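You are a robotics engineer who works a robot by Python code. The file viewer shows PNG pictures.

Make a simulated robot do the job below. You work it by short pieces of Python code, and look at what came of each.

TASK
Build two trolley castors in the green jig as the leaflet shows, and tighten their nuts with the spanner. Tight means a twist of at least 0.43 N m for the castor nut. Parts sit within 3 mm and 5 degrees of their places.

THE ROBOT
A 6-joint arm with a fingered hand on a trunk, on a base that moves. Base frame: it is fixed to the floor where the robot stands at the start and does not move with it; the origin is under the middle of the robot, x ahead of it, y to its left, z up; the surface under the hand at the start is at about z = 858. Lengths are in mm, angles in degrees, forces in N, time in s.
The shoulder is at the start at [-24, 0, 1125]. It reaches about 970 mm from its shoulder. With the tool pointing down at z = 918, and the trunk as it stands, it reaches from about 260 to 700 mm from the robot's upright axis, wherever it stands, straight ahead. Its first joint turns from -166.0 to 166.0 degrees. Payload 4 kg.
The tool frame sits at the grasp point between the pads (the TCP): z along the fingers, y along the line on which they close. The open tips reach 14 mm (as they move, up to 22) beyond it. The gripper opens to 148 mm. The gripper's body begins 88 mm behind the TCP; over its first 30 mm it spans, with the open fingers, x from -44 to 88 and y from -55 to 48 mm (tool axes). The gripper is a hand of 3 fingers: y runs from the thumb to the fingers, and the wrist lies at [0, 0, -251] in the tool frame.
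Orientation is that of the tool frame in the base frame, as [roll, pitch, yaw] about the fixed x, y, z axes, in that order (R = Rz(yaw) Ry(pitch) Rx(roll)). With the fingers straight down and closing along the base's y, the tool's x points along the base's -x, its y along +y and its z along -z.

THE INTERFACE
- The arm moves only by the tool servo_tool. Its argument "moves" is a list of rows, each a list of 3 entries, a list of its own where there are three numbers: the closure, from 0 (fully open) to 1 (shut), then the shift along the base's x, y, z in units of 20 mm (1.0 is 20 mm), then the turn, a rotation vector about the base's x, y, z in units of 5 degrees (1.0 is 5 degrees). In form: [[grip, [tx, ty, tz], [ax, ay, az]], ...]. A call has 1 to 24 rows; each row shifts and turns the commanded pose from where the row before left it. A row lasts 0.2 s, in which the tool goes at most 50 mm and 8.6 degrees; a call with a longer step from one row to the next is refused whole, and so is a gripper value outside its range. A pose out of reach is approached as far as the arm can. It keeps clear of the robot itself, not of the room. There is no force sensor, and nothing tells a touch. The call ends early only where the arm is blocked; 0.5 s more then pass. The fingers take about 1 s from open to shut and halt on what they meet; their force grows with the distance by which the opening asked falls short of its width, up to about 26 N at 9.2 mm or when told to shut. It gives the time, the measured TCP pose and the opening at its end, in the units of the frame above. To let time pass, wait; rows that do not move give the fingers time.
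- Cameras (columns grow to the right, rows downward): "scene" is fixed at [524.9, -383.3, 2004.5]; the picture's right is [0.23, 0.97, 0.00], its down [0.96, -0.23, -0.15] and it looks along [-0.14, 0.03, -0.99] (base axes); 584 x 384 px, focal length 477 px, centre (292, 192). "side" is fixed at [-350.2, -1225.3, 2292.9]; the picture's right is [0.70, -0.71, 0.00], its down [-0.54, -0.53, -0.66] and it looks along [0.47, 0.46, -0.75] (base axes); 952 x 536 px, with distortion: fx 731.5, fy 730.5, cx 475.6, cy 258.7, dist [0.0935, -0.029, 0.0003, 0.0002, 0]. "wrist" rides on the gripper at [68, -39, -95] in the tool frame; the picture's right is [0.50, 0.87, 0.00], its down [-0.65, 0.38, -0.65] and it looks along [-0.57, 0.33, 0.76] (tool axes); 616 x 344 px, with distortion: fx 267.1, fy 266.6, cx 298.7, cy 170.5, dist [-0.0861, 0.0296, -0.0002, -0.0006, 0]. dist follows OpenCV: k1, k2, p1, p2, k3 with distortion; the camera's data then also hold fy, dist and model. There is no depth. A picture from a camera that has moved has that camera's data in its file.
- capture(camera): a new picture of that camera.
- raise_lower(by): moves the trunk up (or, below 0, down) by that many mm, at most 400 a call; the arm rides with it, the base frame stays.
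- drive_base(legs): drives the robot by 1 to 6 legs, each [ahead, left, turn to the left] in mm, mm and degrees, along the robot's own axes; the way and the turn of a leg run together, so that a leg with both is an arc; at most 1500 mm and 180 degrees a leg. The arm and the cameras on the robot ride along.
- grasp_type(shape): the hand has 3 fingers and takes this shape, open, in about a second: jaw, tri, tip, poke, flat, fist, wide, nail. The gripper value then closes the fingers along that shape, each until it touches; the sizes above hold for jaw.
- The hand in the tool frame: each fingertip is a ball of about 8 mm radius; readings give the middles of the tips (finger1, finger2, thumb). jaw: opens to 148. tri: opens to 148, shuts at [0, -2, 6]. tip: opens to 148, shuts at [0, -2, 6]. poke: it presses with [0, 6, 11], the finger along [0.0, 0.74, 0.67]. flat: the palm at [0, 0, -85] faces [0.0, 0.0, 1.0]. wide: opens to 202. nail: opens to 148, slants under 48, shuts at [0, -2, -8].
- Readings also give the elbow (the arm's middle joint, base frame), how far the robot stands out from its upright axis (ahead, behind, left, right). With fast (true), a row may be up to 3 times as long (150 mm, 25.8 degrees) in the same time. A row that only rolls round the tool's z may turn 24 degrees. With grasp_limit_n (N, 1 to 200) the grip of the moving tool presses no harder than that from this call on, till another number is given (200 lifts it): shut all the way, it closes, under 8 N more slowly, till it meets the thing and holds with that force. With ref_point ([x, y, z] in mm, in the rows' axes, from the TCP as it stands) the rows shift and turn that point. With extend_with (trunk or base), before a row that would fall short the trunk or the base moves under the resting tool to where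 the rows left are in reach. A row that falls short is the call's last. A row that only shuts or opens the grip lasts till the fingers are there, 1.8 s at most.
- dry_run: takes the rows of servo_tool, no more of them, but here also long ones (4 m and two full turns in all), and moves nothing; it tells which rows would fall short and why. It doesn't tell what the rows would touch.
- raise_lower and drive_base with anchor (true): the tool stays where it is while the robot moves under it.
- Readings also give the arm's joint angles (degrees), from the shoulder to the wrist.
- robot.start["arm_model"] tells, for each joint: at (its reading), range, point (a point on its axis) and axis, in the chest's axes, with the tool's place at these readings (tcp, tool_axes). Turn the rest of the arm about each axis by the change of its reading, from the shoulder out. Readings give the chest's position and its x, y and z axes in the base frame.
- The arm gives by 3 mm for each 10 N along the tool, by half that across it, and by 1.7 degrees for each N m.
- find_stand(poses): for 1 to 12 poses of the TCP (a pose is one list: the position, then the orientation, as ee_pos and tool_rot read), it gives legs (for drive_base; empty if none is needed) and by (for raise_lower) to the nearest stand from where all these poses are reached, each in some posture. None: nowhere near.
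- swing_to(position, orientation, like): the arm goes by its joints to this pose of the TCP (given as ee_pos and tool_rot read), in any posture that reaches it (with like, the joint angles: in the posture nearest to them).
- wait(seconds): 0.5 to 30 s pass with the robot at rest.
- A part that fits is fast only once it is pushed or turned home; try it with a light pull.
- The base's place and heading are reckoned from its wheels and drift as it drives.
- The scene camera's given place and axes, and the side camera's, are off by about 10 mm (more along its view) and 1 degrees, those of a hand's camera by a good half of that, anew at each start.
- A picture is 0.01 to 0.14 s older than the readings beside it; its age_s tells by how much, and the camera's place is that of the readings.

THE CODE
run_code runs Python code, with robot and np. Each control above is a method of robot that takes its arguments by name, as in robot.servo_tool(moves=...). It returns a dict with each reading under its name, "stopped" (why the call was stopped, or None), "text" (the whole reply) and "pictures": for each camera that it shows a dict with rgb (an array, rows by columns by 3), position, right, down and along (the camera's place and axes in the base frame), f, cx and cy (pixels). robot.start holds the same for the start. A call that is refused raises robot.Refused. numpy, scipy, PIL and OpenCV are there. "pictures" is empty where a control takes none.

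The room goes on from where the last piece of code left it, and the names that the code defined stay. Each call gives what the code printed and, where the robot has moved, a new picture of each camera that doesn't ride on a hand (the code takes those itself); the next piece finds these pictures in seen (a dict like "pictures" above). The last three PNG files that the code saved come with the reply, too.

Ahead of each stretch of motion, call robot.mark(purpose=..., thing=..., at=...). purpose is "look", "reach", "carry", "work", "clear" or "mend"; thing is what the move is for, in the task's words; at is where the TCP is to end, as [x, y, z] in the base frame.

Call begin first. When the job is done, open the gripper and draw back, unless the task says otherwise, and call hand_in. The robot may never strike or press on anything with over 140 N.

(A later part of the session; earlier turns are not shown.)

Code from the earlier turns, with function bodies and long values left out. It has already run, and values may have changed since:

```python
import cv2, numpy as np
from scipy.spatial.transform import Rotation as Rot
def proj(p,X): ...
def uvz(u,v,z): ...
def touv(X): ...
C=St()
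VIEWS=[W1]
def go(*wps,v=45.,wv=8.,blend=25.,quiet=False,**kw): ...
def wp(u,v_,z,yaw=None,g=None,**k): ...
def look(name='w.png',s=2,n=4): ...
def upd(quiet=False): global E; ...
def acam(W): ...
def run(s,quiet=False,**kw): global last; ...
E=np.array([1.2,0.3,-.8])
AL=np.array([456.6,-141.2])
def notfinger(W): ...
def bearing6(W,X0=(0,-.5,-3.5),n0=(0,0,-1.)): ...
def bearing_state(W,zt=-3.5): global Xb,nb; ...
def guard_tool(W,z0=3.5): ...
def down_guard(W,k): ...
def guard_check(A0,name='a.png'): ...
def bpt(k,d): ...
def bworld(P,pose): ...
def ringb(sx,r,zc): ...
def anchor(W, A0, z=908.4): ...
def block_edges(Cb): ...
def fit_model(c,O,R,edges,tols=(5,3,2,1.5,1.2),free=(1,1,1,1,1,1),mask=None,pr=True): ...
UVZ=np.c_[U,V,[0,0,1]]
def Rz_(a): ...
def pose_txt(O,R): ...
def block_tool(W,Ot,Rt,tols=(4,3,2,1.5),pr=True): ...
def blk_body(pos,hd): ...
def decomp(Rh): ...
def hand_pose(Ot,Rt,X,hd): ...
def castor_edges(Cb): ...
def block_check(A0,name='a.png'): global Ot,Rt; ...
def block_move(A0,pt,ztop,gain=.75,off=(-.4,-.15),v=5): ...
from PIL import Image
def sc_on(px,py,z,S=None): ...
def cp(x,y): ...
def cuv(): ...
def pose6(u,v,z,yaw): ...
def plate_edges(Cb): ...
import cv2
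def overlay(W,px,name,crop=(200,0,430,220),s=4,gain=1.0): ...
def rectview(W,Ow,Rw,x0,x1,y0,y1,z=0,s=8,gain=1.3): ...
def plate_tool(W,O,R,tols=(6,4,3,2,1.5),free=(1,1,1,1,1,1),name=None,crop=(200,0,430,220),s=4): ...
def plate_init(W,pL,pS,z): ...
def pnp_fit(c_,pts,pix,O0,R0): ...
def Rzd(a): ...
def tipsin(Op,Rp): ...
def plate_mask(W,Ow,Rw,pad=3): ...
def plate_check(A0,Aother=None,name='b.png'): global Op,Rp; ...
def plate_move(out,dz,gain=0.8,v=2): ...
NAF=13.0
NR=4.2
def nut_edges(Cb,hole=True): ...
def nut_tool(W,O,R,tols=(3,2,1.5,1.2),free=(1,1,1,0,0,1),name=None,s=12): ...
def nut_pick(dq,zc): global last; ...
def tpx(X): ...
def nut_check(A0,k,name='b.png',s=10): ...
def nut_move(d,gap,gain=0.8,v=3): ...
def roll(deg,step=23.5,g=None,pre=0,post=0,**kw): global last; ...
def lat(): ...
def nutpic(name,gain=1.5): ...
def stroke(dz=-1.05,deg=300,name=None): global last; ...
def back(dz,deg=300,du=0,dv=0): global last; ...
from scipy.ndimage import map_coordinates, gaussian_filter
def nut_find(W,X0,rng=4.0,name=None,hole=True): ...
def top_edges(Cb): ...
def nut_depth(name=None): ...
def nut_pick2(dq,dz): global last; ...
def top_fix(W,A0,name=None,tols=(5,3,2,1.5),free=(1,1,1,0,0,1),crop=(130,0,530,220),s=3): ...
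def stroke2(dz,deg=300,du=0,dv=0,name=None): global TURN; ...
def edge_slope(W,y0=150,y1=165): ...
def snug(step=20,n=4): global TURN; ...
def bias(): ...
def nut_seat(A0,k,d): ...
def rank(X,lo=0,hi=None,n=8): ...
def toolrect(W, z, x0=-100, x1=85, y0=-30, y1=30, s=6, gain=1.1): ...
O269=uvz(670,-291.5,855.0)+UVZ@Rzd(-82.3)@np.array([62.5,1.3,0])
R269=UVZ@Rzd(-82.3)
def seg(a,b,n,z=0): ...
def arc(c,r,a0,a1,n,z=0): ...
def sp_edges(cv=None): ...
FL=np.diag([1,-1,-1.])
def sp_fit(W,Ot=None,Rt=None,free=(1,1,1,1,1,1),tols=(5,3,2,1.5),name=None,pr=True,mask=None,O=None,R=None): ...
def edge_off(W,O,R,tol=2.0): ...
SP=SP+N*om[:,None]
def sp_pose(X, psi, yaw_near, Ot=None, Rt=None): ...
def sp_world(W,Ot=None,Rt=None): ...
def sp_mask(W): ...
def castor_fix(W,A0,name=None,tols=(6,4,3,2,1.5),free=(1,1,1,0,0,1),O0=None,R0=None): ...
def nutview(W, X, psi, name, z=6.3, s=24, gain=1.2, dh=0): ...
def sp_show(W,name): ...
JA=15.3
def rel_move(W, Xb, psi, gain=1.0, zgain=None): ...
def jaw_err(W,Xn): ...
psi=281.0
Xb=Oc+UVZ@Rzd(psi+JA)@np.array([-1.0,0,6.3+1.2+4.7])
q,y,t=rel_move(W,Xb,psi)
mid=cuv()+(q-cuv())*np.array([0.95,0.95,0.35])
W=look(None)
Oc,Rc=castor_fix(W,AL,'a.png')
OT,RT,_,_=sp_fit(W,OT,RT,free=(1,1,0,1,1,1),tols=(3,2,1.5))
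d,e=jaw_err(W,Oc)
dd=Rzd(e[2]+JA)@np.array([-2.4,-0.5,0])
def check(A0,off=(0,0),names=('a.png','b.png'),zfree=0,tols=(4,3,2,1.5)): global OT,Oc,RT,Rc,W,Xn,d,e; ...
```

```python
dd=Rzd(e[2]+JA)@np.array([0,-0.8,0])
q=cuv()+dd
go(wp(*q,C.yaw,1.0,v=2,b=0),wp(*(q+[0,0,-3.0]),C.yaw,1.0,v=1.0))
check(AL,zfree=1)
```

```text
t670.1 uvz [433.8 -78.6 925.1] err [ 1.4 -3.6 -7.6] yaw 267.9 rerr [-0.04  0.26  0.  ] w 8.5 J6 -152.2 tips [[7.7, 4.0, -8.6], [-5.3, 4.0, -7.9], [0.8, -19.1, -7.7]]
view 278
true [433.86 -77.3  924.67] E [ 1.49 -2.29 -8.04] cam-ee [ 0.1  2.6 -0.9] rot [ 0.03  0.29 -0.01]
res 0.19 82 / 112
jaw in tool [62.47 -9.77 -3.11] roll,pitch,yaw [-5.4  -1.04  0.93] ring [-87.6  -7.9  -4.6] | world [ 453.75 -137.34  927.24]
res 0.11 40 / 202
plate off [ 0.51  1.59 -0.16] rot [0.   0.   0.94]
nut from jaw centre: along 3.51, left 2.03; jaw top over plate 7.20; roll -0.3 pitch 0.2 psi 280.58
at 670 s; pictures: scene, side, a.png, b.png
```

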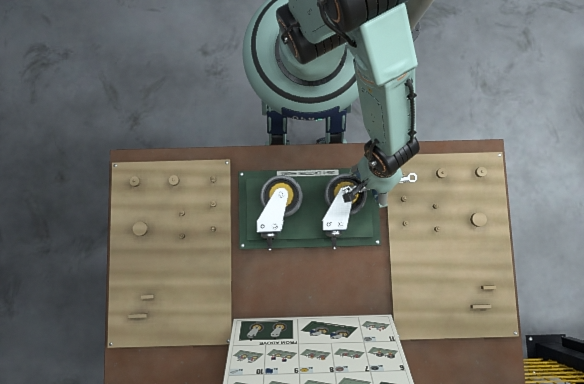

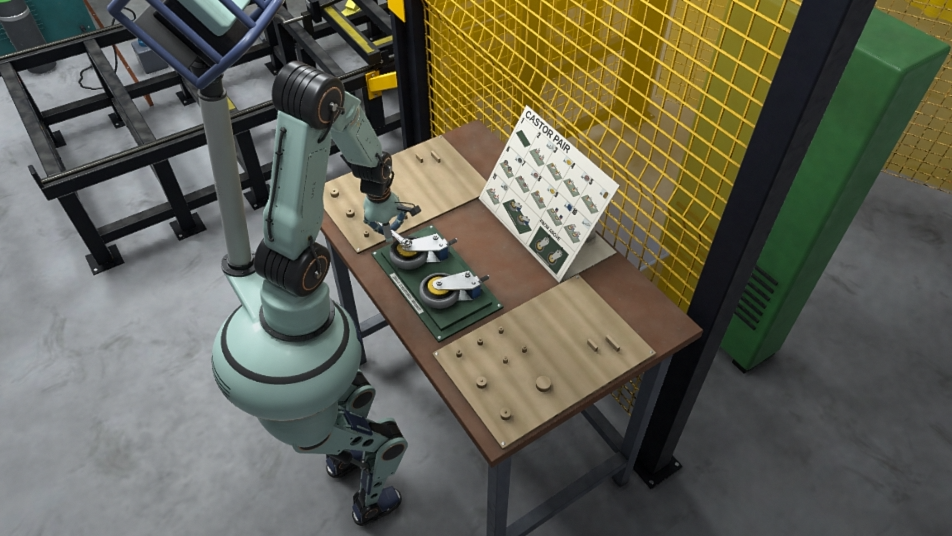

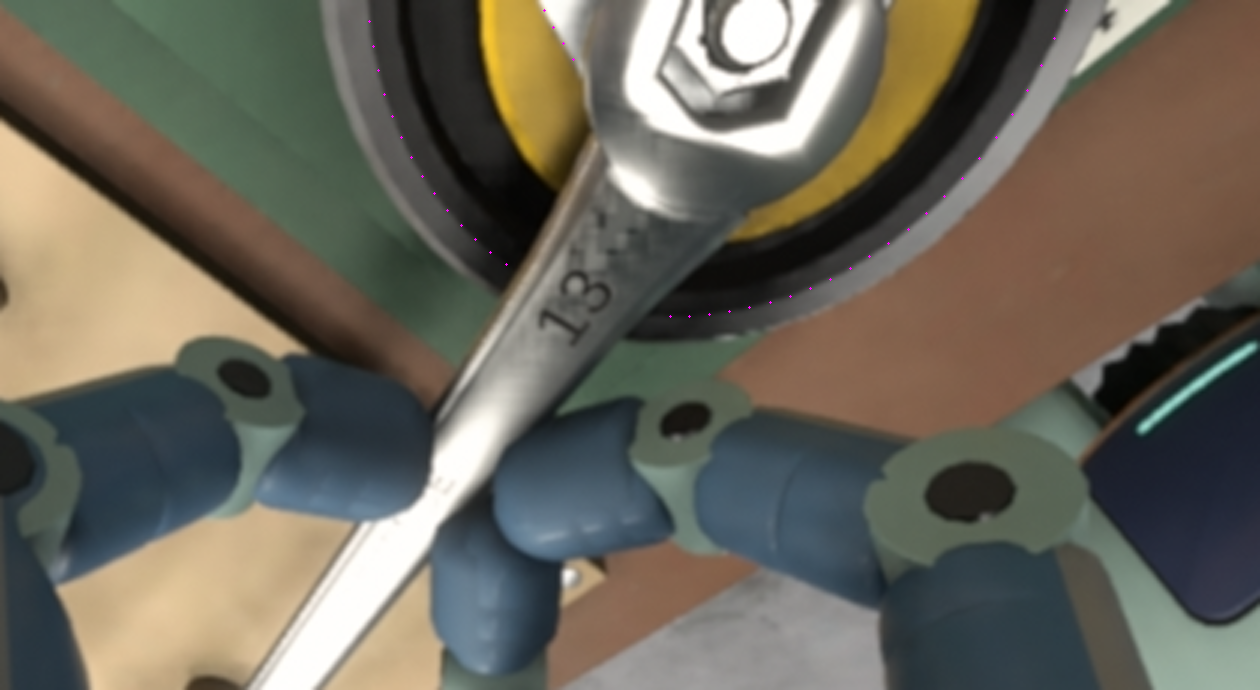

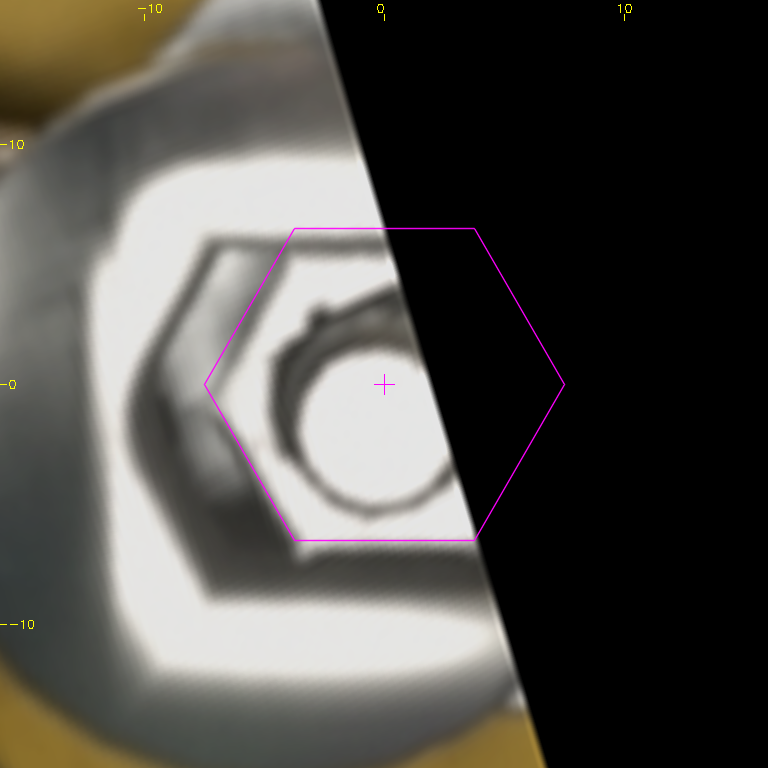

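```python
def sp_patch(W,Ot,Rt,x0=-40,x1=-22,y0=-8,y1=5,s=8):
    c_,p_,R_=acam(W);O=p_+R_@Ot;R=R_@Rt
    X,Y=np.meshgrid(np.arange(x0,x1,1/s),np.arange(y0,y1,1/s));P=np.stack([X.ravel(),Y.ravel(),np.zeros(X.size)],1)
    px=proj(c_,O+P@R.T);G=np.log(W['rgb'].astype(float).mean(2)+10)
    im=map_coordinates(G,px.T[::-1],order=3).reshape(X.shape).astype(np.float32)
    cl=cv2.morphologyEx(im,cv2.MORPH_CLOSE,cv2.getStructuringElement(cv2.MORPH_ELLIPSE,(17,17)))
    return cl-im
refs=[]
for i in (270,271,272):
    r=sp_fit(VIEWS[i],O=O269+(uvz(2.4,0,0) if i==272 else 0),R=R269,tols=(8,5,3,2,1.5),pr=False); refs.append(sp_patch(VIEWS[i],r[0],r[1]))
GL=np.mean(refs,0)[20:-20,20:-20].astype(np.float32)
def glyph(W,Ot,Rt):
    m=cv2.matchTemplate(sp_patch(W,Ot,Rt),GL,cv2.TM_CCOEFF_NORMED);j,i=np.unravel_index(m.argmax(),m.shape)
    sub=lambda a,b,c:(a-c)/(2*(a-2*b+c))
    di=sub(*m[j,i-1:i+2]) if 0<i<m.shape[1]-1 else 0; dj=sub(*m[j-1:j+2,i]) if 0<j<m.shape[0]-1 else 0
    return np.array([i+di-20,j+dj-20])/8,m.max()
def sp_track(W,Ot,Rt,pr=True,tols=(5,3,2,1.5)):
    res=[]
    for dz in (-0.8,0.8):
        o,r_,_,_=sp_fit(W,Ot+dz*np.array([-0.06,0.32,1]),Rt,free=(1,1,0,1,1,1),tols=tols,pr=False); g,sc=glyph(W,o,r_); res.append((o,r_,g,sc))
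    a=np.clip(res[0][2][0]/(res[0][2][0]-res[1][2][0]),-1.5,2.5)
    o=res[0][0]*(1-a)+res[1][0]*a
    o,r_,_,_=sp_fit(W,o,res[int(a>.5)][1],free=(1,1,0,1,1,1),tols=(3,2,1.5),pr=False); g,sc=glyph(W,o,r_)
    e=Rot.from_matrix(FL@r_).as_euler('xyz',degrees=True)
    if pr: print('jaw',o.round(2),'rpy',e.round(2),'grip',(o+r_@[-62,-0.9,0.5]).round(2),'ring',(o+r_@[-150,0.2,4.3]).round(2),'glyph',g.round(2),'%.2f'%sc)
    return o,r_
for i in range(272,279): print(i,end=' '); o,r_=sp_track(VIEWS[i],np.array([62.3,-10,-4.2]) if i>274 else np.array([62.3,-9,-4.2]),FL@Rot.from_euler('xyz',[-4 if i>272 else 0,-1 if i>272 else 0,1 if i>274 else 0.2],degrees=True).as_matrix())
OT,RT=o,r_; d,e=jaw_err(W,Oc)
Image.fromarray((np.hstack([np.clip(x*400,0,255) for x in refs+[sp_patch(W,OT,RT)]])).astype(np.uint8)[::-1]).resize((1152,208)).save('a.png')
```

```text
272 jaw [62.46 -8.87 -4.13] rpy [-0.    0.13 -0.06] grip [ 0.46 -8.04 -4.77] ring [-87.53  -9.24  -8.77] glyph [-0.02  0.  ] 0.96
273 jaw [62.09 -8.73 -2.92] rpy [-4.48 -0.63  0.29] grip [ 0.1  -7.55 -2.8 ] ring [-87.95  -8.5   -5.54] glyph [0.02 0.13] 0.91
274 jaw [62.12 -8.75 -2.99] rpy [-4.92 -0.66  0.31] grip [ 0.12 -7.56 -2.85] ring [-87.92  -8.51  -5.54] glyph [0.01 0.14] 0.92
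275 jaw [ 62.34 -10.78  -4.51] rpy [-5.63 -1.4   1.36] grip [ 0.38 -8.46 -3.58] ring [-87.69  -7.84  -5.11] glyph [0.04 0.01] 0.94
276 jaw [ 62.43 -10.89  -4.87] rpy [-5.1  -1.51  1.36] grip [ 0.47 -8.56 -3.81] ring [-87.6   -7.9   -5.17] glyph [0.07 0.04] 0.93
277 jaw [ 62.37 -10.79  -4.46] rpy [-6.01 -1.38  1.35] grip [ 0.41 -8.48 -3.56] ring [-87.66  -7.9   -5.11] glyph [0.02 0.01] 0.94
278 jaw [ 62.34 -10.81  -4.75] rpy [-6.61 -1.68  1.36] grip [ 0.39 -8.5  -3.54] ring [-87.69  -7.93  -4.61] glyph [ 0.02 -0.01] 0.94
nut from jaw centre: along 3.35, left 1.12; jaw top over plate 8.93; roll -1.5 pitch -0.5 psi 280.95
at 670 s; pictures: a.png
```

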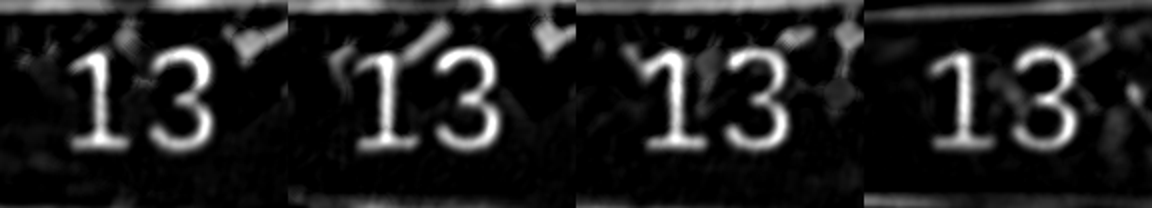

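```python
def check(A0,off=(0,0),names=('a.png','b.png'),free=(1,1,1,0,0,1)):
    global W,OT,RT,Oc,Rc,Xn,d,e
    W=look(None); upd()
    OT,RT=sp_track(W,OT,RT)
    Oc,Rc=castor_fix(W,A0,names[0],free=free); Xn=Oc+Rc@np.array([off[0],off[1],0.]); d,e=jaw_err(W,Xn)
    im=nutview(W,Xn,e[2],None,gain=0.9)
    Image.fromarray(im).save(names[1])
O,R=sp_world(W)
Xb=O+UVZ@Rzd(e[2]+JA)@np.array([1.9,0,-3.5])
q,y,t=rel_move(W,Xb,e[2]); print(q-cuv(),y,t)
robot.mark(purpose='work',thing='left castor axle nut',at=list(uvz(*(q+E))))
go(wp(*q,y,1.0,v=1.5,t=t))
check(AL)
```

```text
[ 0.9317516  -1.64931228 -3.16650292] 267.9464278726589 [ 2.87378816 -6.44943346]
t670.9 uvz [434.7 -80.  921.9] err [ 1.4 -3.3 -7.6] yaw 267.9 rerr [-0.02 -0.16 -0.06] w 8.5 J6 -149.6 tips [[6.9, 5.3, -7.6], [-5.3, 4.0, -7.9], [0.8, -19.1, -7.7]]
view 279
true [435.19 -79.08 921.4 ] E [ 1.89 -2.42 -8.15] cam-ee [ 1.   1.8 -1. ] rot [-0.06 -0.24  0.04]
jaw [ 62.36 -10.42  -5.33] rpy [-6.21 -1.97  0.93] grip [ 0.39 -8.58 -3.78] ring [-87.69  -8.66  -4.41] glyph [0.07 0.02] 0.94
res 0.14 41 / 203
plate off [0.72 1.08 0.21] rot [0.   0.   0.94]
nut from jaw centre: along 1.81, left 1.22; jaw top over plate 5.77; roll 0.9 pitch -0.4 psi 280.52
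at 671 s; pictures: scene, side, a.png, b.png
```

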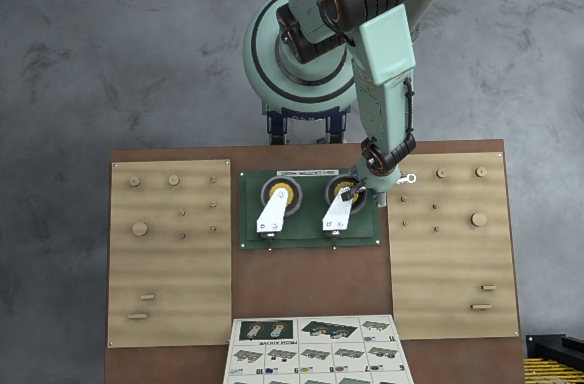

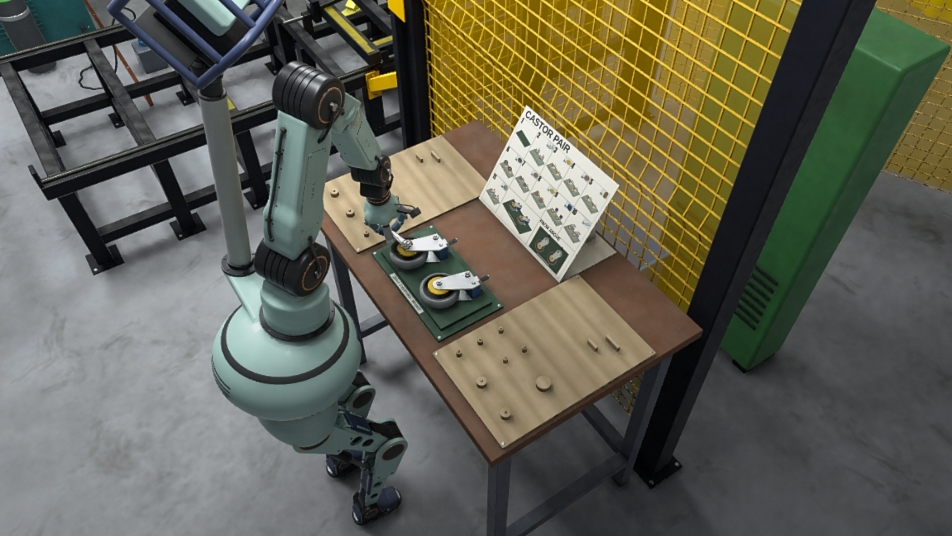

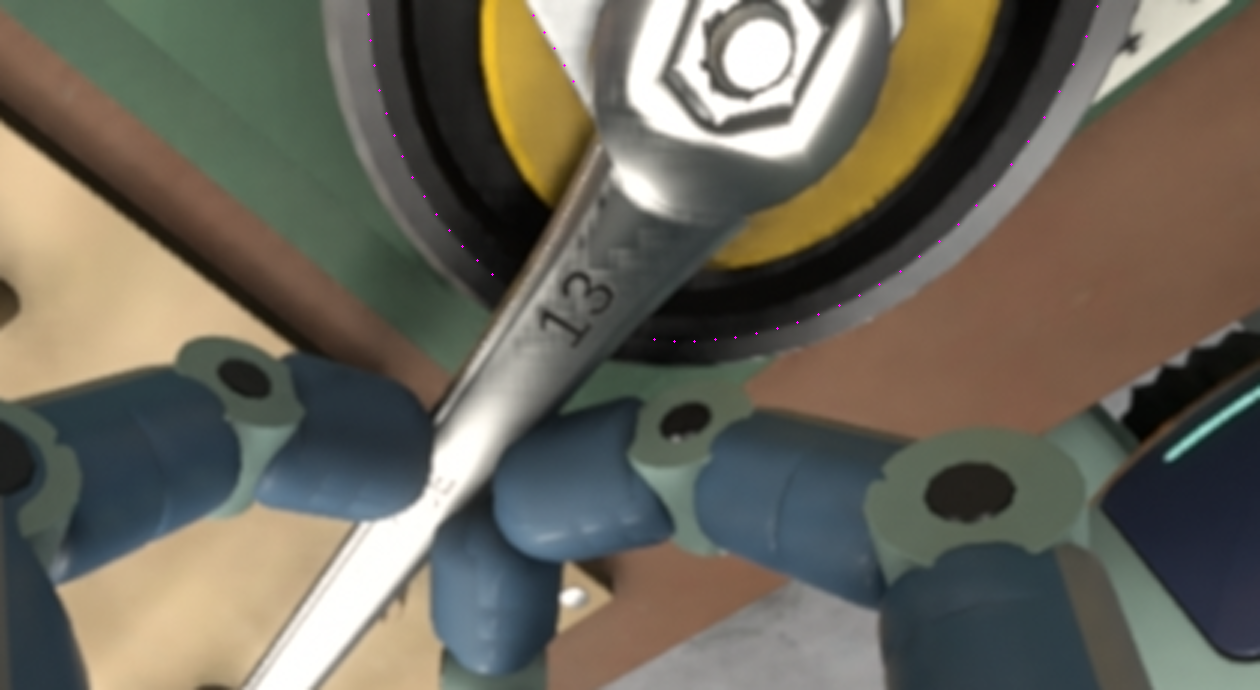

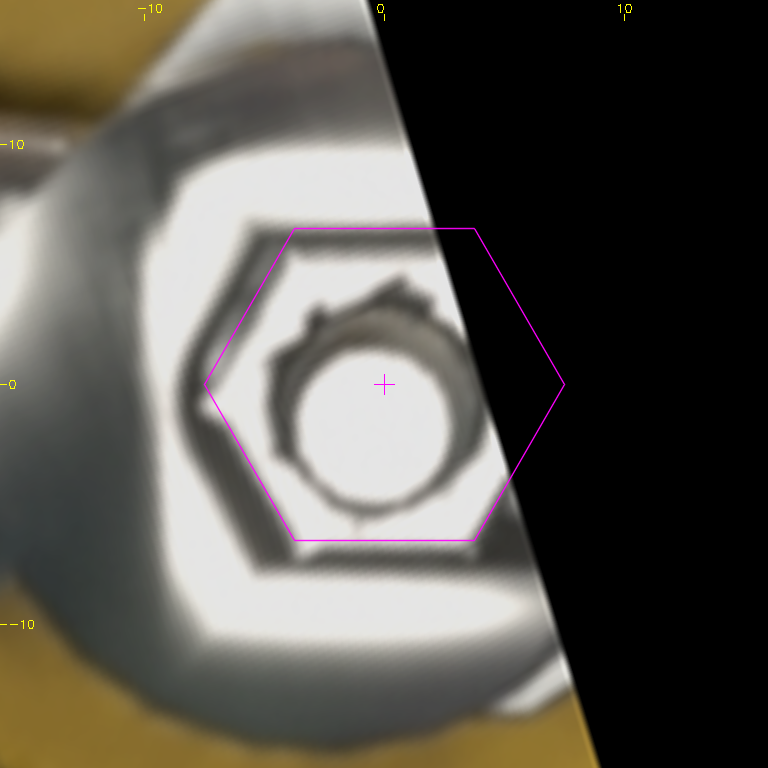

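```python
DATA=[]
def set_pivot():
    global PIV,E_0,Y_0,PSI_0,OT_0,YH_0
    c_,p_,R_=acam(W)
    PIV=cuv()+touv(Xn-p_); E_0=E.copy(); Y_0=C.yaw; PSI_0=e[2]; OT_0=(OT.copy(),RT.copy())
def swing(deg,dz=0,dr=0,step=3.0):
    # clockwise by deg about PIV (command frame)
    n=int(np.ceil(abs(deg)/step)); q0=cuv(); y0=C.yaw; t0=C.t.copy(); s=[]
    r=q0-PIV; rad=np.r_[r[:2]/np.linalg.norm(r[:2]),0]
    for k in range(1,n+1):
        a=-deg*k/n; Rr=Rzd(a); q=PIV+Rr@(r+rad*dr*k/n)+[0,0,dz*k/n]
        s.append(np.r_[uvz(*q),y0+a,1.0,Rr[:2,:2]@t0])
    run(np.array(s))
def gauge(tag):
    r=cuv()-PIV; L=np.hypot(*r[:2]); tan=np.array([r[1],-r[0],0])/L   # clockwise tangent
    give=-(E-E_0)@tan
    ee=Rot.from_matrix(FL@RT).as_euler('xyz',degrees=True); e0=Rot.from_matrix(FL@OT_0[1]).as_euler('xyz',degrees=True)
    gy=(OT+RT@[-62,-0.9,0.5])[1]-(OT_0[0]+OT_0[1]@[-62,-0.9,0.5])[1]
    row=dict(tag=tag,cmd=Y_0-C.yaw,span=(PSI_0-e[2]+180)%360-180,give=give,gy=gy,twist=ee[2]-e0[2],rad=(E-E_0)@np.r_[r[:2]/L,0],dz=(E-E_0)[2],view=len(VIEWS)-1)
    DATA.append(row); print({k:(round(float(v),2) if not isinstance(v,str) else v) for k,v in row.items()})
set_pivot()
swing(12)
check(AL); gauge('La')
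```

```text
t672.1 uvz [447.5 -75.8 921.7] err [ 1.  -2.4 -7.8] yaw 255.9 rerr [ 0.05 -0.16 -0.16] w 8.5 J6 -132.8 tips [[6.9, 3.9, -7.8], [-5.3, 4.0, -7.9], [0.8, -19.1, -7.7]]
view 280
true [447.7  -75.87 921.  ] E [ 1.22 -2.47 -8.54] cam-ee [ 0.4 -0.2 -1.4] rot [ 0.05 -0.19 -0.22]
jaw [ 62.44 -11.53  -5.91] rpy [-5.64 -2.36  1.8 ] grip [ 0.53 -8.74 -3.95] ring [-87.55  -7.44  -3.99] glyph [ 0.02 -0.05] 0.89
res 0.09 45 / 203
plate off [0.69 1.27 0.09] rot [0.   0.   0.08]
nut from jaw centre: along 1.37, left 1.22; jaw top over plate 6.04; roll 1.4 pitch -0.8 psi 269.08
{'tag': 'La', 'cmd': 12.0, 'span': 11.44, 'give': 0.67, 'gy': -0.16, 'twist': 0.88, 'rad': 0.04, 'dz': -0.39, 'view': 280.0}
at 672 s; pictures: scene, side, a.png, b.png
```

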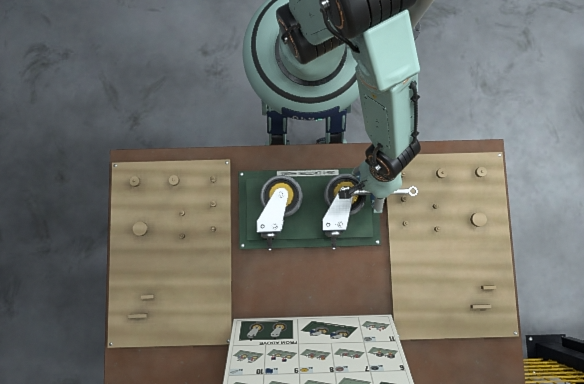

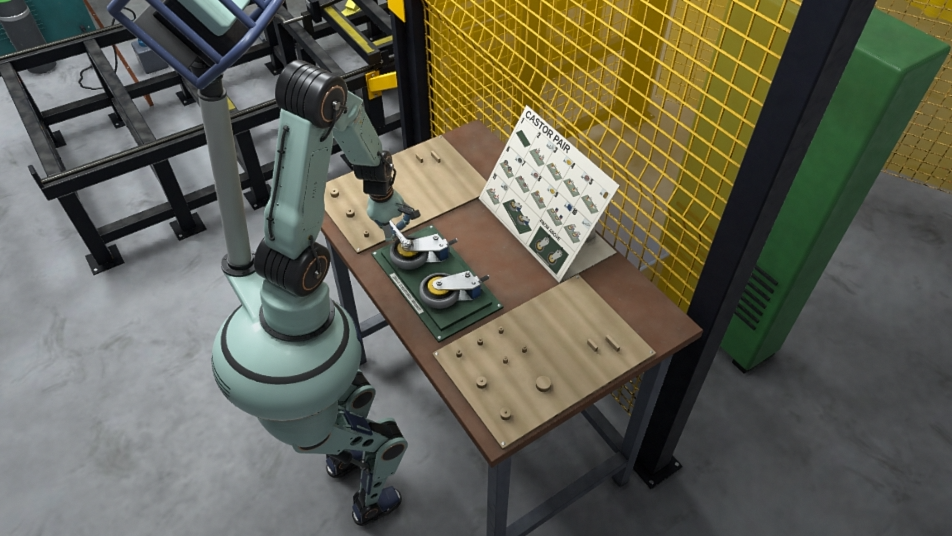

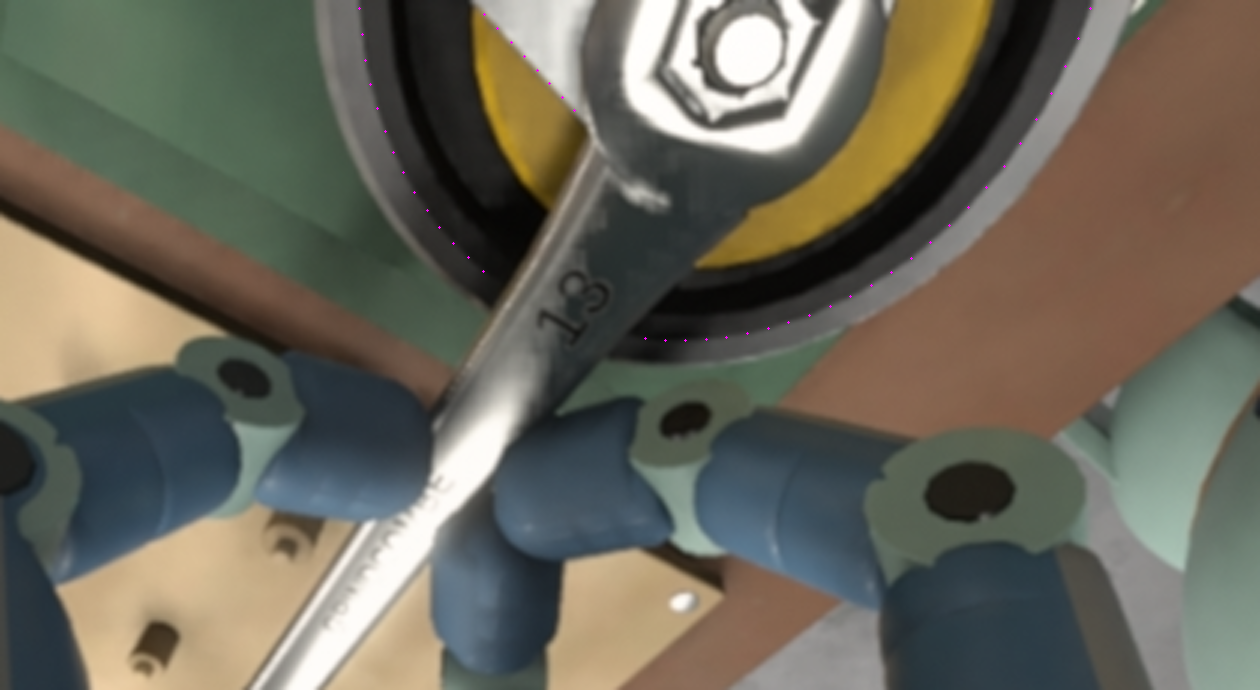

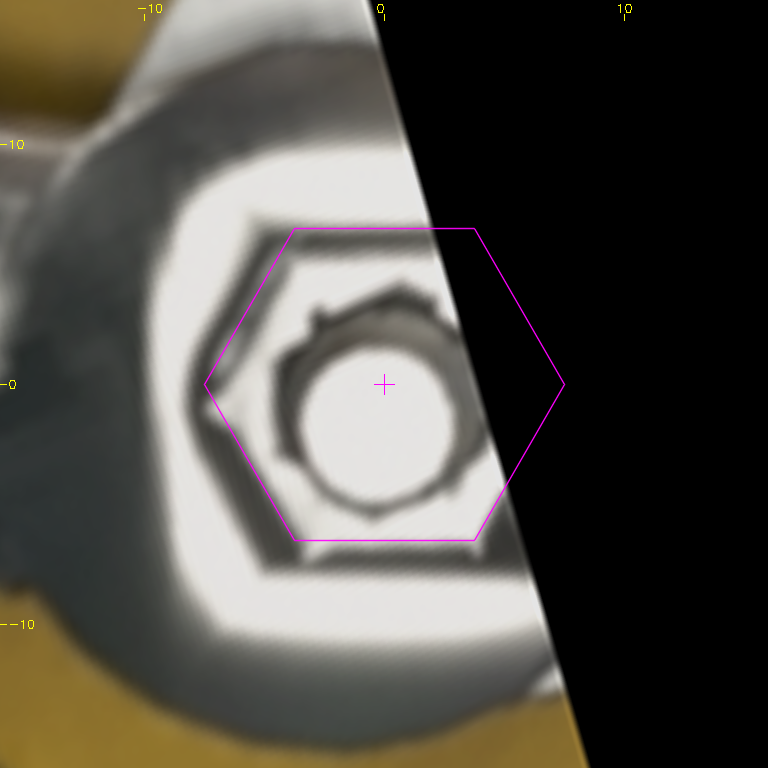

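```python
swing(12)
check(AL); gauge('La')
```

```text
t673.3 uvz [460.2 -76.6 921.7] err [ 0.2 -3.6 -7.8] yaw 243.9 rerr [-0.05 -0.04 -0.15] w 8.5 J6 -118.3 tips [[6.9, 3.9, -7.8], [-5.3, 4.0, -7.9], [0.7, -20.6, -7.9]]
view 281
true [461.15 -75.9  920.99] E [ 1.11 -2.96 -8.55] cam-ee [ 1.8  1.4 -1.4] rot [-0.19 -0.01 -0.3 ]
jaw [ 62.47 -12.21  -5.85] rpy [-6.25 -2.34  2.41] grip [ 0.59 -8.76 -3.92] ring [-87.47  -6.56  -3.98] glyph [0.03 0.01] 0.89
res 0.14 49 / 203
plate off [1.09 0.5  0.33] rot [0.   0.   0.39]
nut from jaw centre: along 1.34, left 1.09; jaw top over plate 6.03; roll 0.7 pitch -1.1 psi 257.61
{'tag': 'La', 'cmd': 24.0, 'span': 22.91, 'give': 0.74, 'gy': -0.18, 'twist': 1.49, 'rad': -0.6, 'dz': -0.41, 'view': 281.0}
at 673 s; pictures: scene, side, a.png, b.png
```

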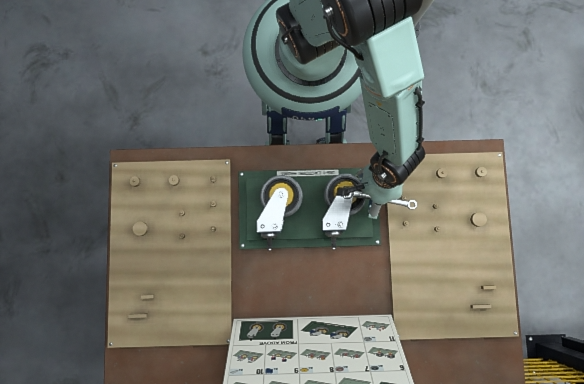

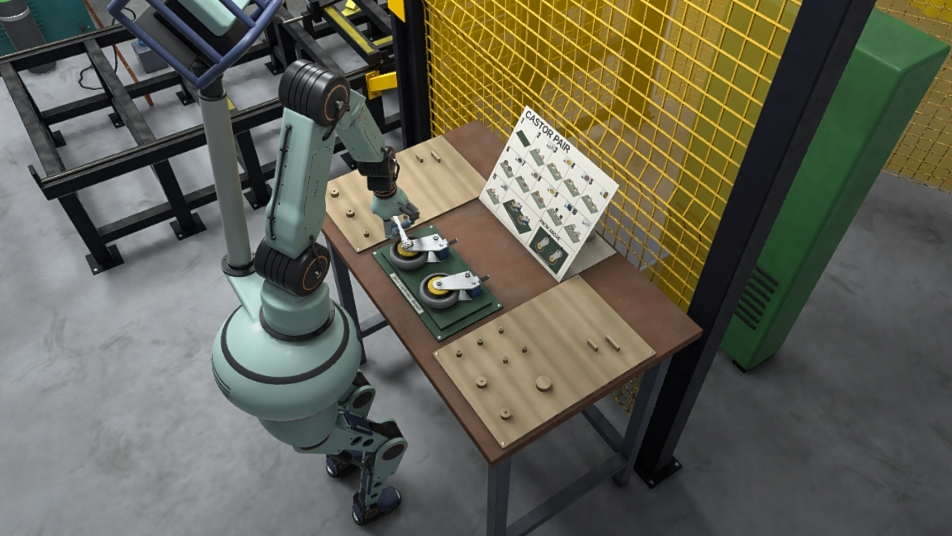

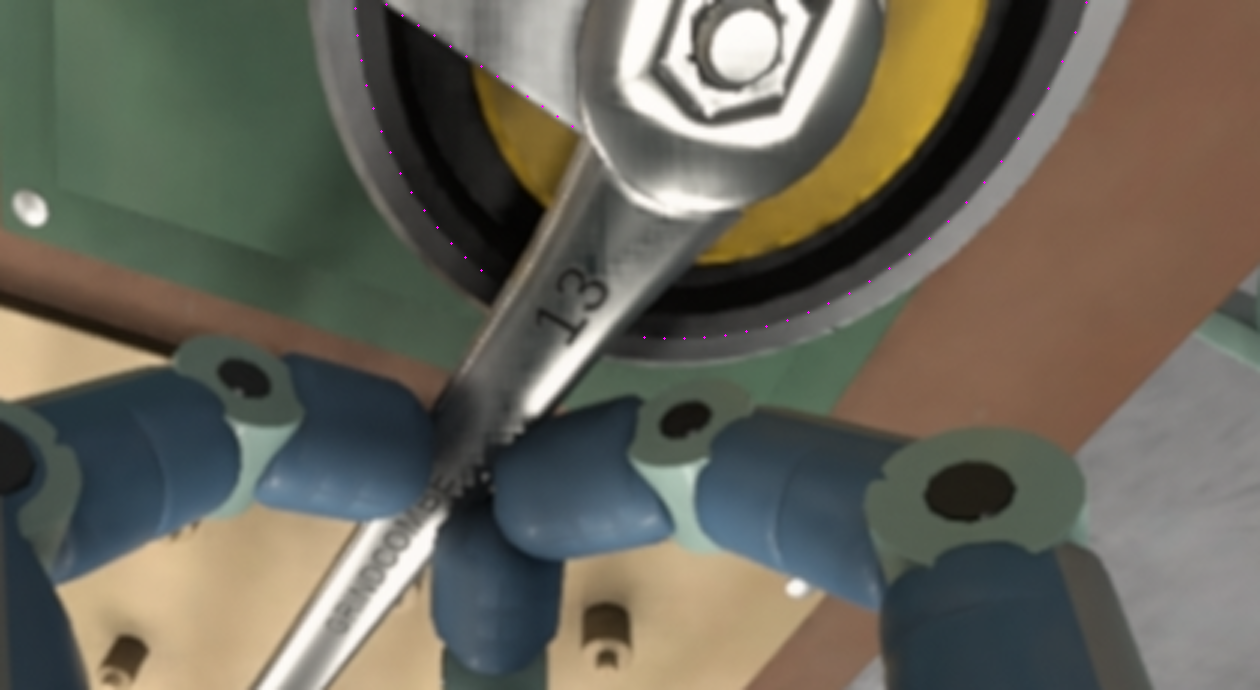

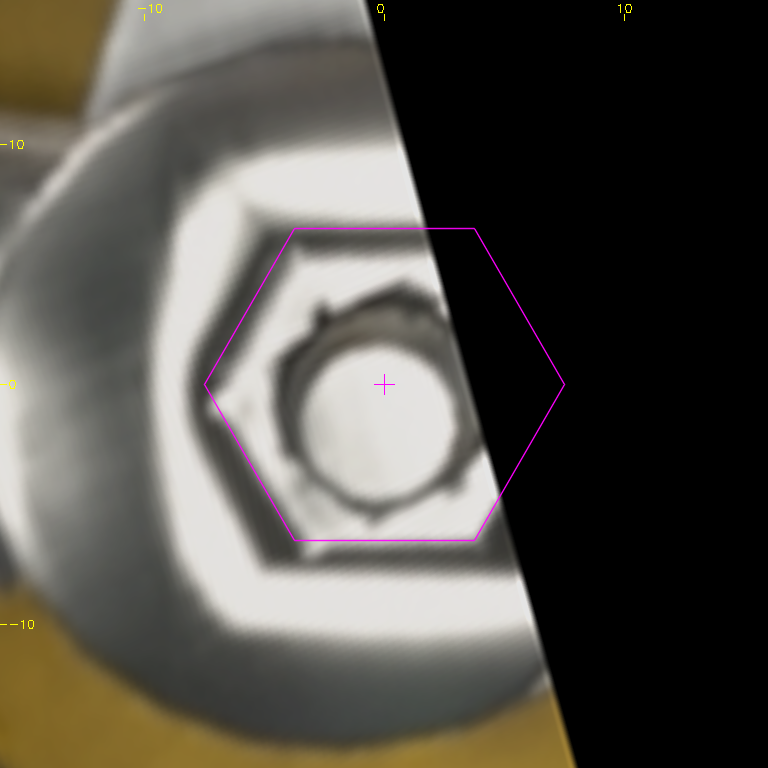

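```python
swing(12)
check(AL); gauge('La')
```

```text
t674.5 uvz [474.6 -79.5 920. ] err [ 1.2 -4.2 -9.5] yaw 231.9 rerr [ 0.16 -0.25 -0.26] w 8.5 J6 -105.7 tips [[6.9, 3.9, -7.8], [-5.3, 4.0, -7.9], [0.7, -20.6, -7.9]]
view 282
true [475.32 -78.15 920.53] E [ 1.91 -2.84 -9.02] cam-ee [1.4 2.7 1.1] rot [ 0.15 -0.27 -0.33]
jaw [ 62.35 -11.81  -6.56] rpy [-6.61 -2.97  2.02] grip [ 0.47 -8.78 -3.95] ring [-87.6   -7.2   -3.03] glyph [ 0.01 -0.06] 0.93
res 0.16 53 / 202
plate off [1.23 1.07 0.13] rot [ 0.    0.   -0.22]
nut from jaw centre: along 0.98, left 0.87; jaw top over plate 5.98; roll 0.5 pitch -1.2 psi 245.12
{'tag': 'La', 'cmd': 36.0, 'span': 35.4, 'give': -0.14, 'gy': -0.2, 'twist': 1.1, 'rad': -0.4, 'dz': -0.87, 'view': 282.0}
at 675 s; pictures: scene, side, a.png, b.png
```

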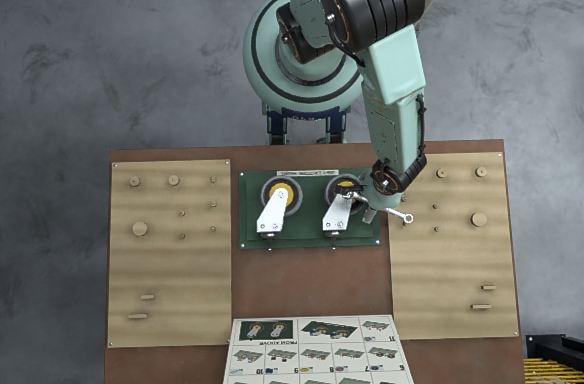

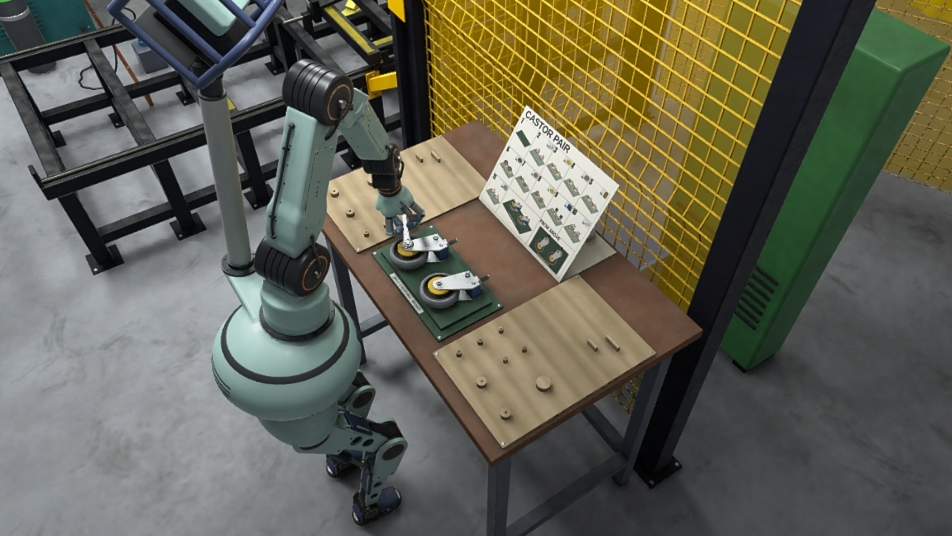

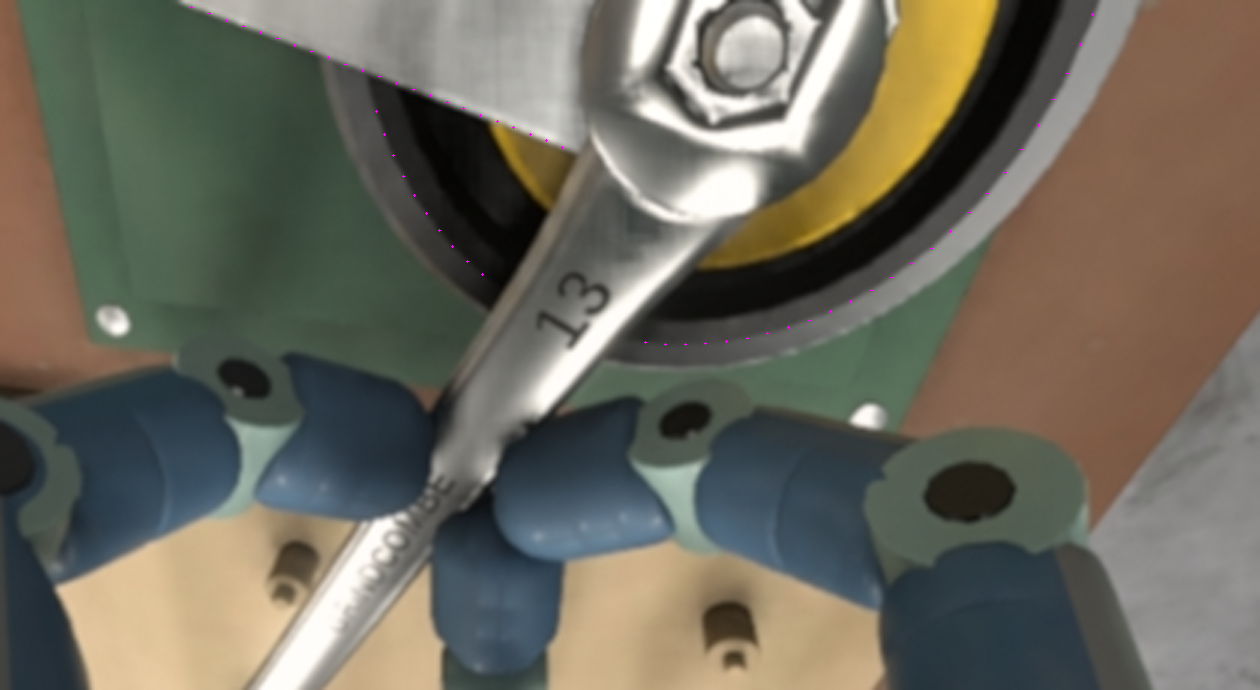

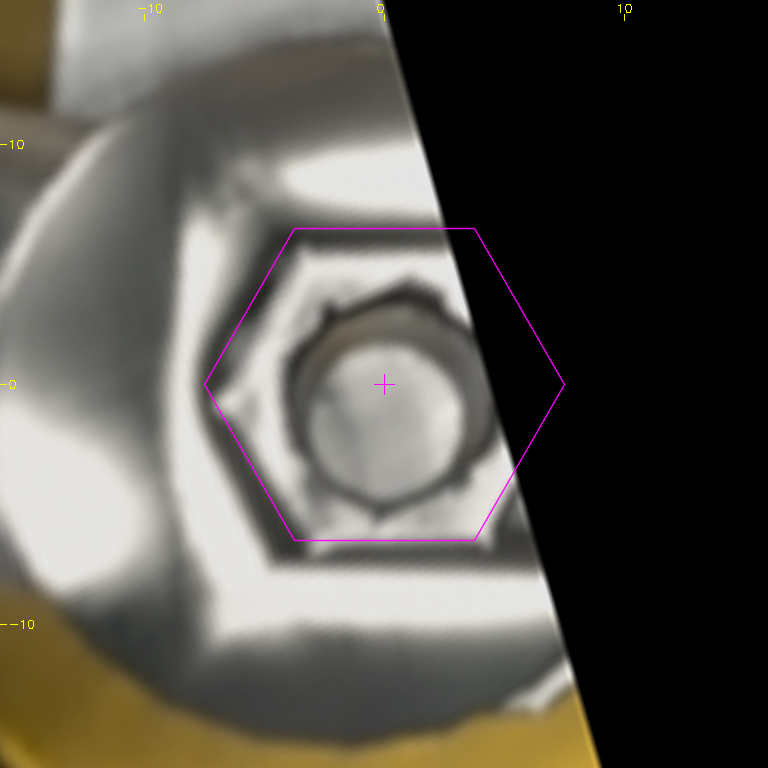

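```python
swing(15,dz=1.2)
check(AL); gauge('La')
```

```text
t675.9 uvz [490.5 -86.6 923.1] err [ 1.6 -4.5 -7.6] yaw 216.9 rerr [ 0.14  0.07 -0.35] w 8.4 J6 -93.0 tips [[7.6, 5.8, -7.8], [-5.3, 4.0, -7.9], [0.7, -20.6, -7.9]]
view 283
true [490.57 -85.06 922.57] E [ 1.64 -2.97 -8.18] cam-ee [ 0.1  3.1 -1.1] rot [-0.06  0.06 -0.34]
jaw [ 62.55 -11.71  -5.11] rpy [-6.5  -1.16  1.68] grip [ 0.6  -9.06 -4.45] ring [-87.46  -8.01  -6.32] glyph [ 0.25 -0.16] 0.93
res 0.15 62 / 202
plate off [ 0.42  1.77 -1.31] rot [ 0.    0.   -0.53]
nut from jaw centre: along 0.20, left -0.14; jaw top over plate 8.33; roll 0.4 pitch 0.3 psi 229.98
{'tag': 'La', 'cmd': 51.0, 'span': 50.54, 'give': -0.07, 'gy': -0.48, 'twist': 0.75, 'rad': -0.6, 'dz': -0.03, 'view': 283.0}
at 676 s; pictures: scene, side, a.png, b.png
```

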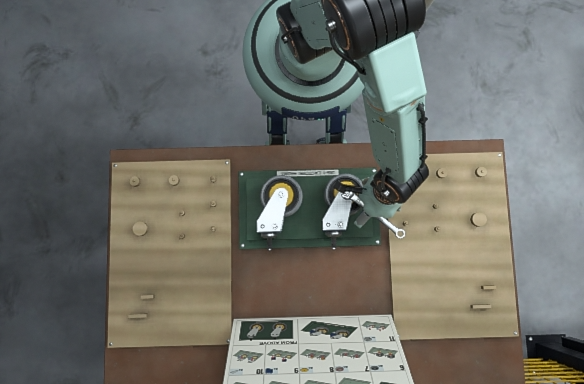

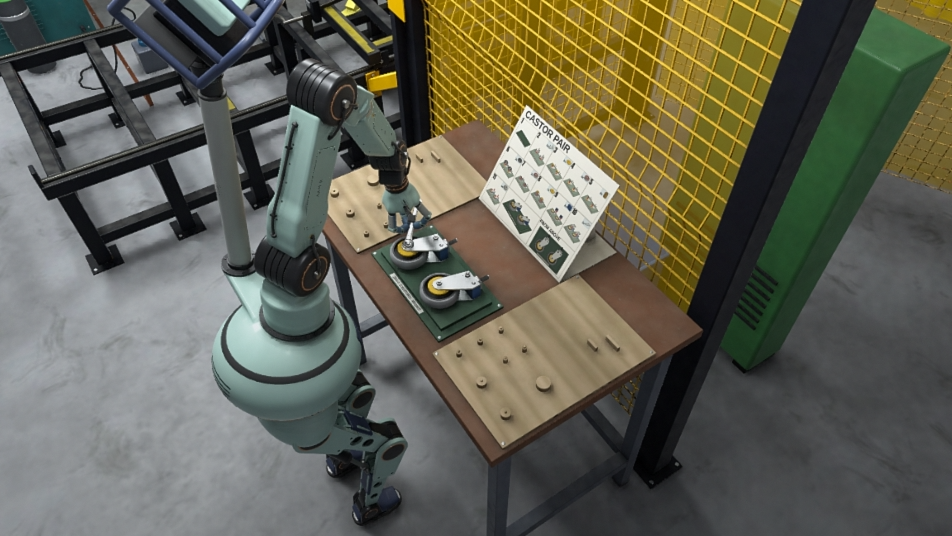

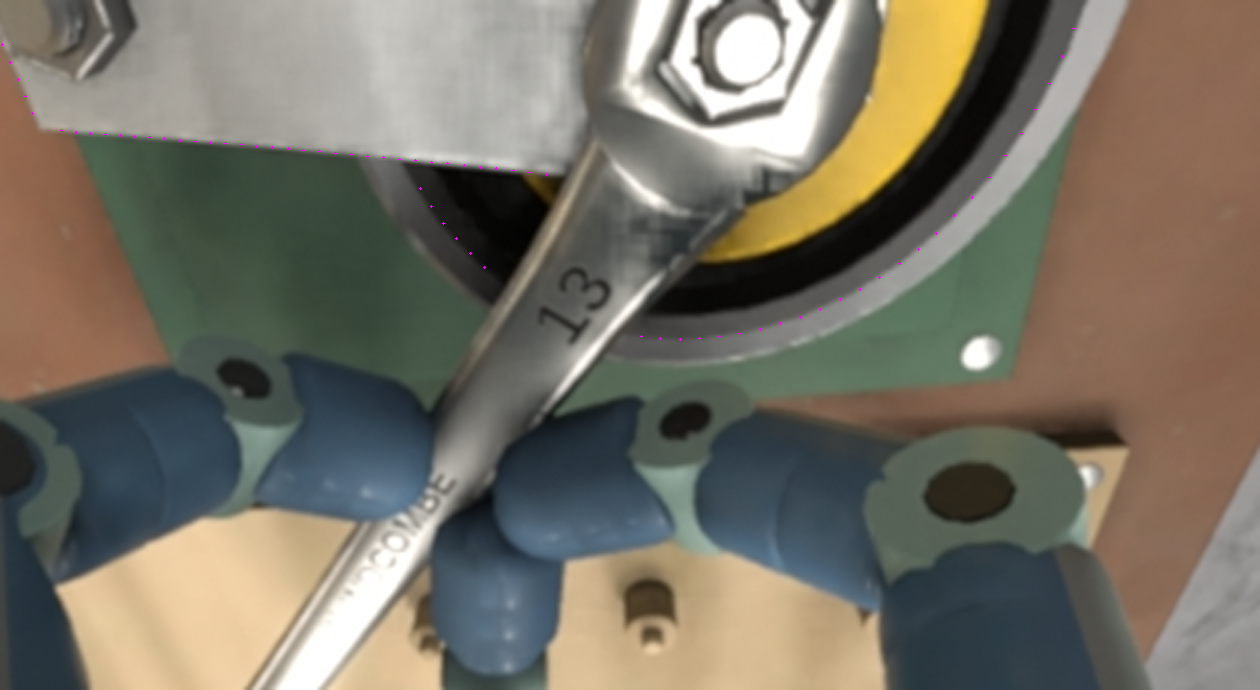

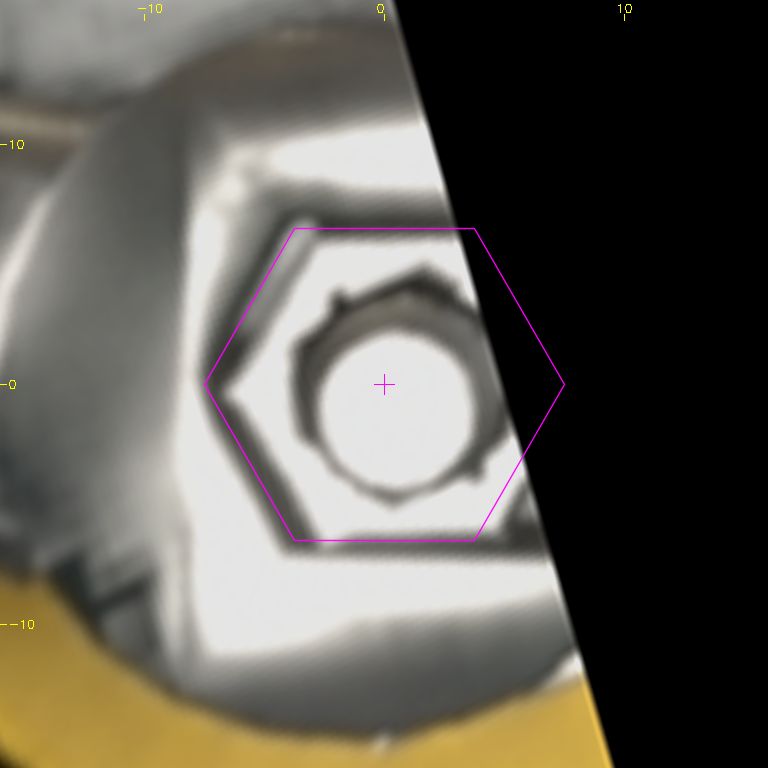

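```python
def discs(W):
    G=W['rgb'].astype(float); out=[]
    for (x,y,rx,ry) in ((378,139,11,9),(231,126,11,9),(473,164,19,14),(140,151,25,17)):
        g=G[y-ry:y+ry+1,x-rx:x+rx+1,1]; Y,X=np.mgrid[y-ry:y+ry+1,x-rx:x+rx+1]
        m=((X-x)/rx)**2+((Y-y)/ry)**2<=1; hi=np.percentile(g[m],85); lo=np.percentile(g[m],15)
        w=np.clip((hi-g)/(hi-lo)*2-0.5,0,1)*m; out+= [(w*X).sum()/w.sum(),(w*Y).sum()/w.sum()]
    return np.array(out)
for i in range(275,284): print(i,discs(VIEWS[i]).round(2))
swing(14)
check(AL); gauge('La'); print(discs(W).round(2))
```

```text
275 [378.17 139.24 231.22 125.84 472.72 163.54 140.99 151.1 ]
276 [378.12 139.21 231.25 125.85 472.74 163.5  141.03 151.05]
277 [378.09 139.22 231.21 125.83 472.72 163.53 141.03 151.04]
278 [378.03 139.31 231.2  125.84 472.8  163.55 141.02 151.03]
279 [378.02 139.46 231.18 125.82 472.73 163.64 141.05 151.01]
280 [377.95 139.35 231.18 125.69 472.65 163.54 141.04 151.07]
281 [377.82 139.36 231.23 125.57 472.72 163.53 141.04 151.11]
282 [377.72 139.52 231.29 125.52 472.69 163.66 141.1  151.02]
283 [377.83 139.74 231.34 125.51 472.64 163.89 141.13 150.97]
t677.2 uvz [501.7 -94.3 923.3] err [ 0.3 -2.5 -7.4] yaw 202.9 rerr [ 0.21 -0.41 -0.05] w 8.4 J6 -81.5 tips [[5.8, 4.3, -7.9], [-5.3, 4.0, -7.9], [0.7, -20.6, -7.9]]
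view 284
true [502.64 -94.19 922.82] E [ 1.24 -2.34 -7.93] cam-ee [ 1.8  0.2 -1. ] rot [ 0.29 -0.25 -0.08]
jaw [ 62.74 -12.58  -5.3 ] rpy [-5.35 -1.44  2.54] grip [ 0.84 -8.99 -4.33] ring [-87.2   -6.54  -5.8 ] glyph [-0.    0.01] 0.94
res 0.11 66 / 203
plate off [ 1.07  1.28 -1.1 ] rot [ 0.    0.   -0.53]
nut from jaw centre: along 0.09, left 0.08; jaw top over plate 8.14; roll 1.5 pitch 0.4 psi 217.07
{'tag': 'La', 'cmd': 65.0, 'span': 63.46, 'give': 0.51, 'gy': -0.41, 'twist': 1.61, 'rad': -0.41, 'dz': 0.22, 'view': 284.0}
[377.81 139.43 231.25 125.5  472.71 163.64 141.21 150.99]
at 677 s; pictures: scene, side, a.png, b.png
```

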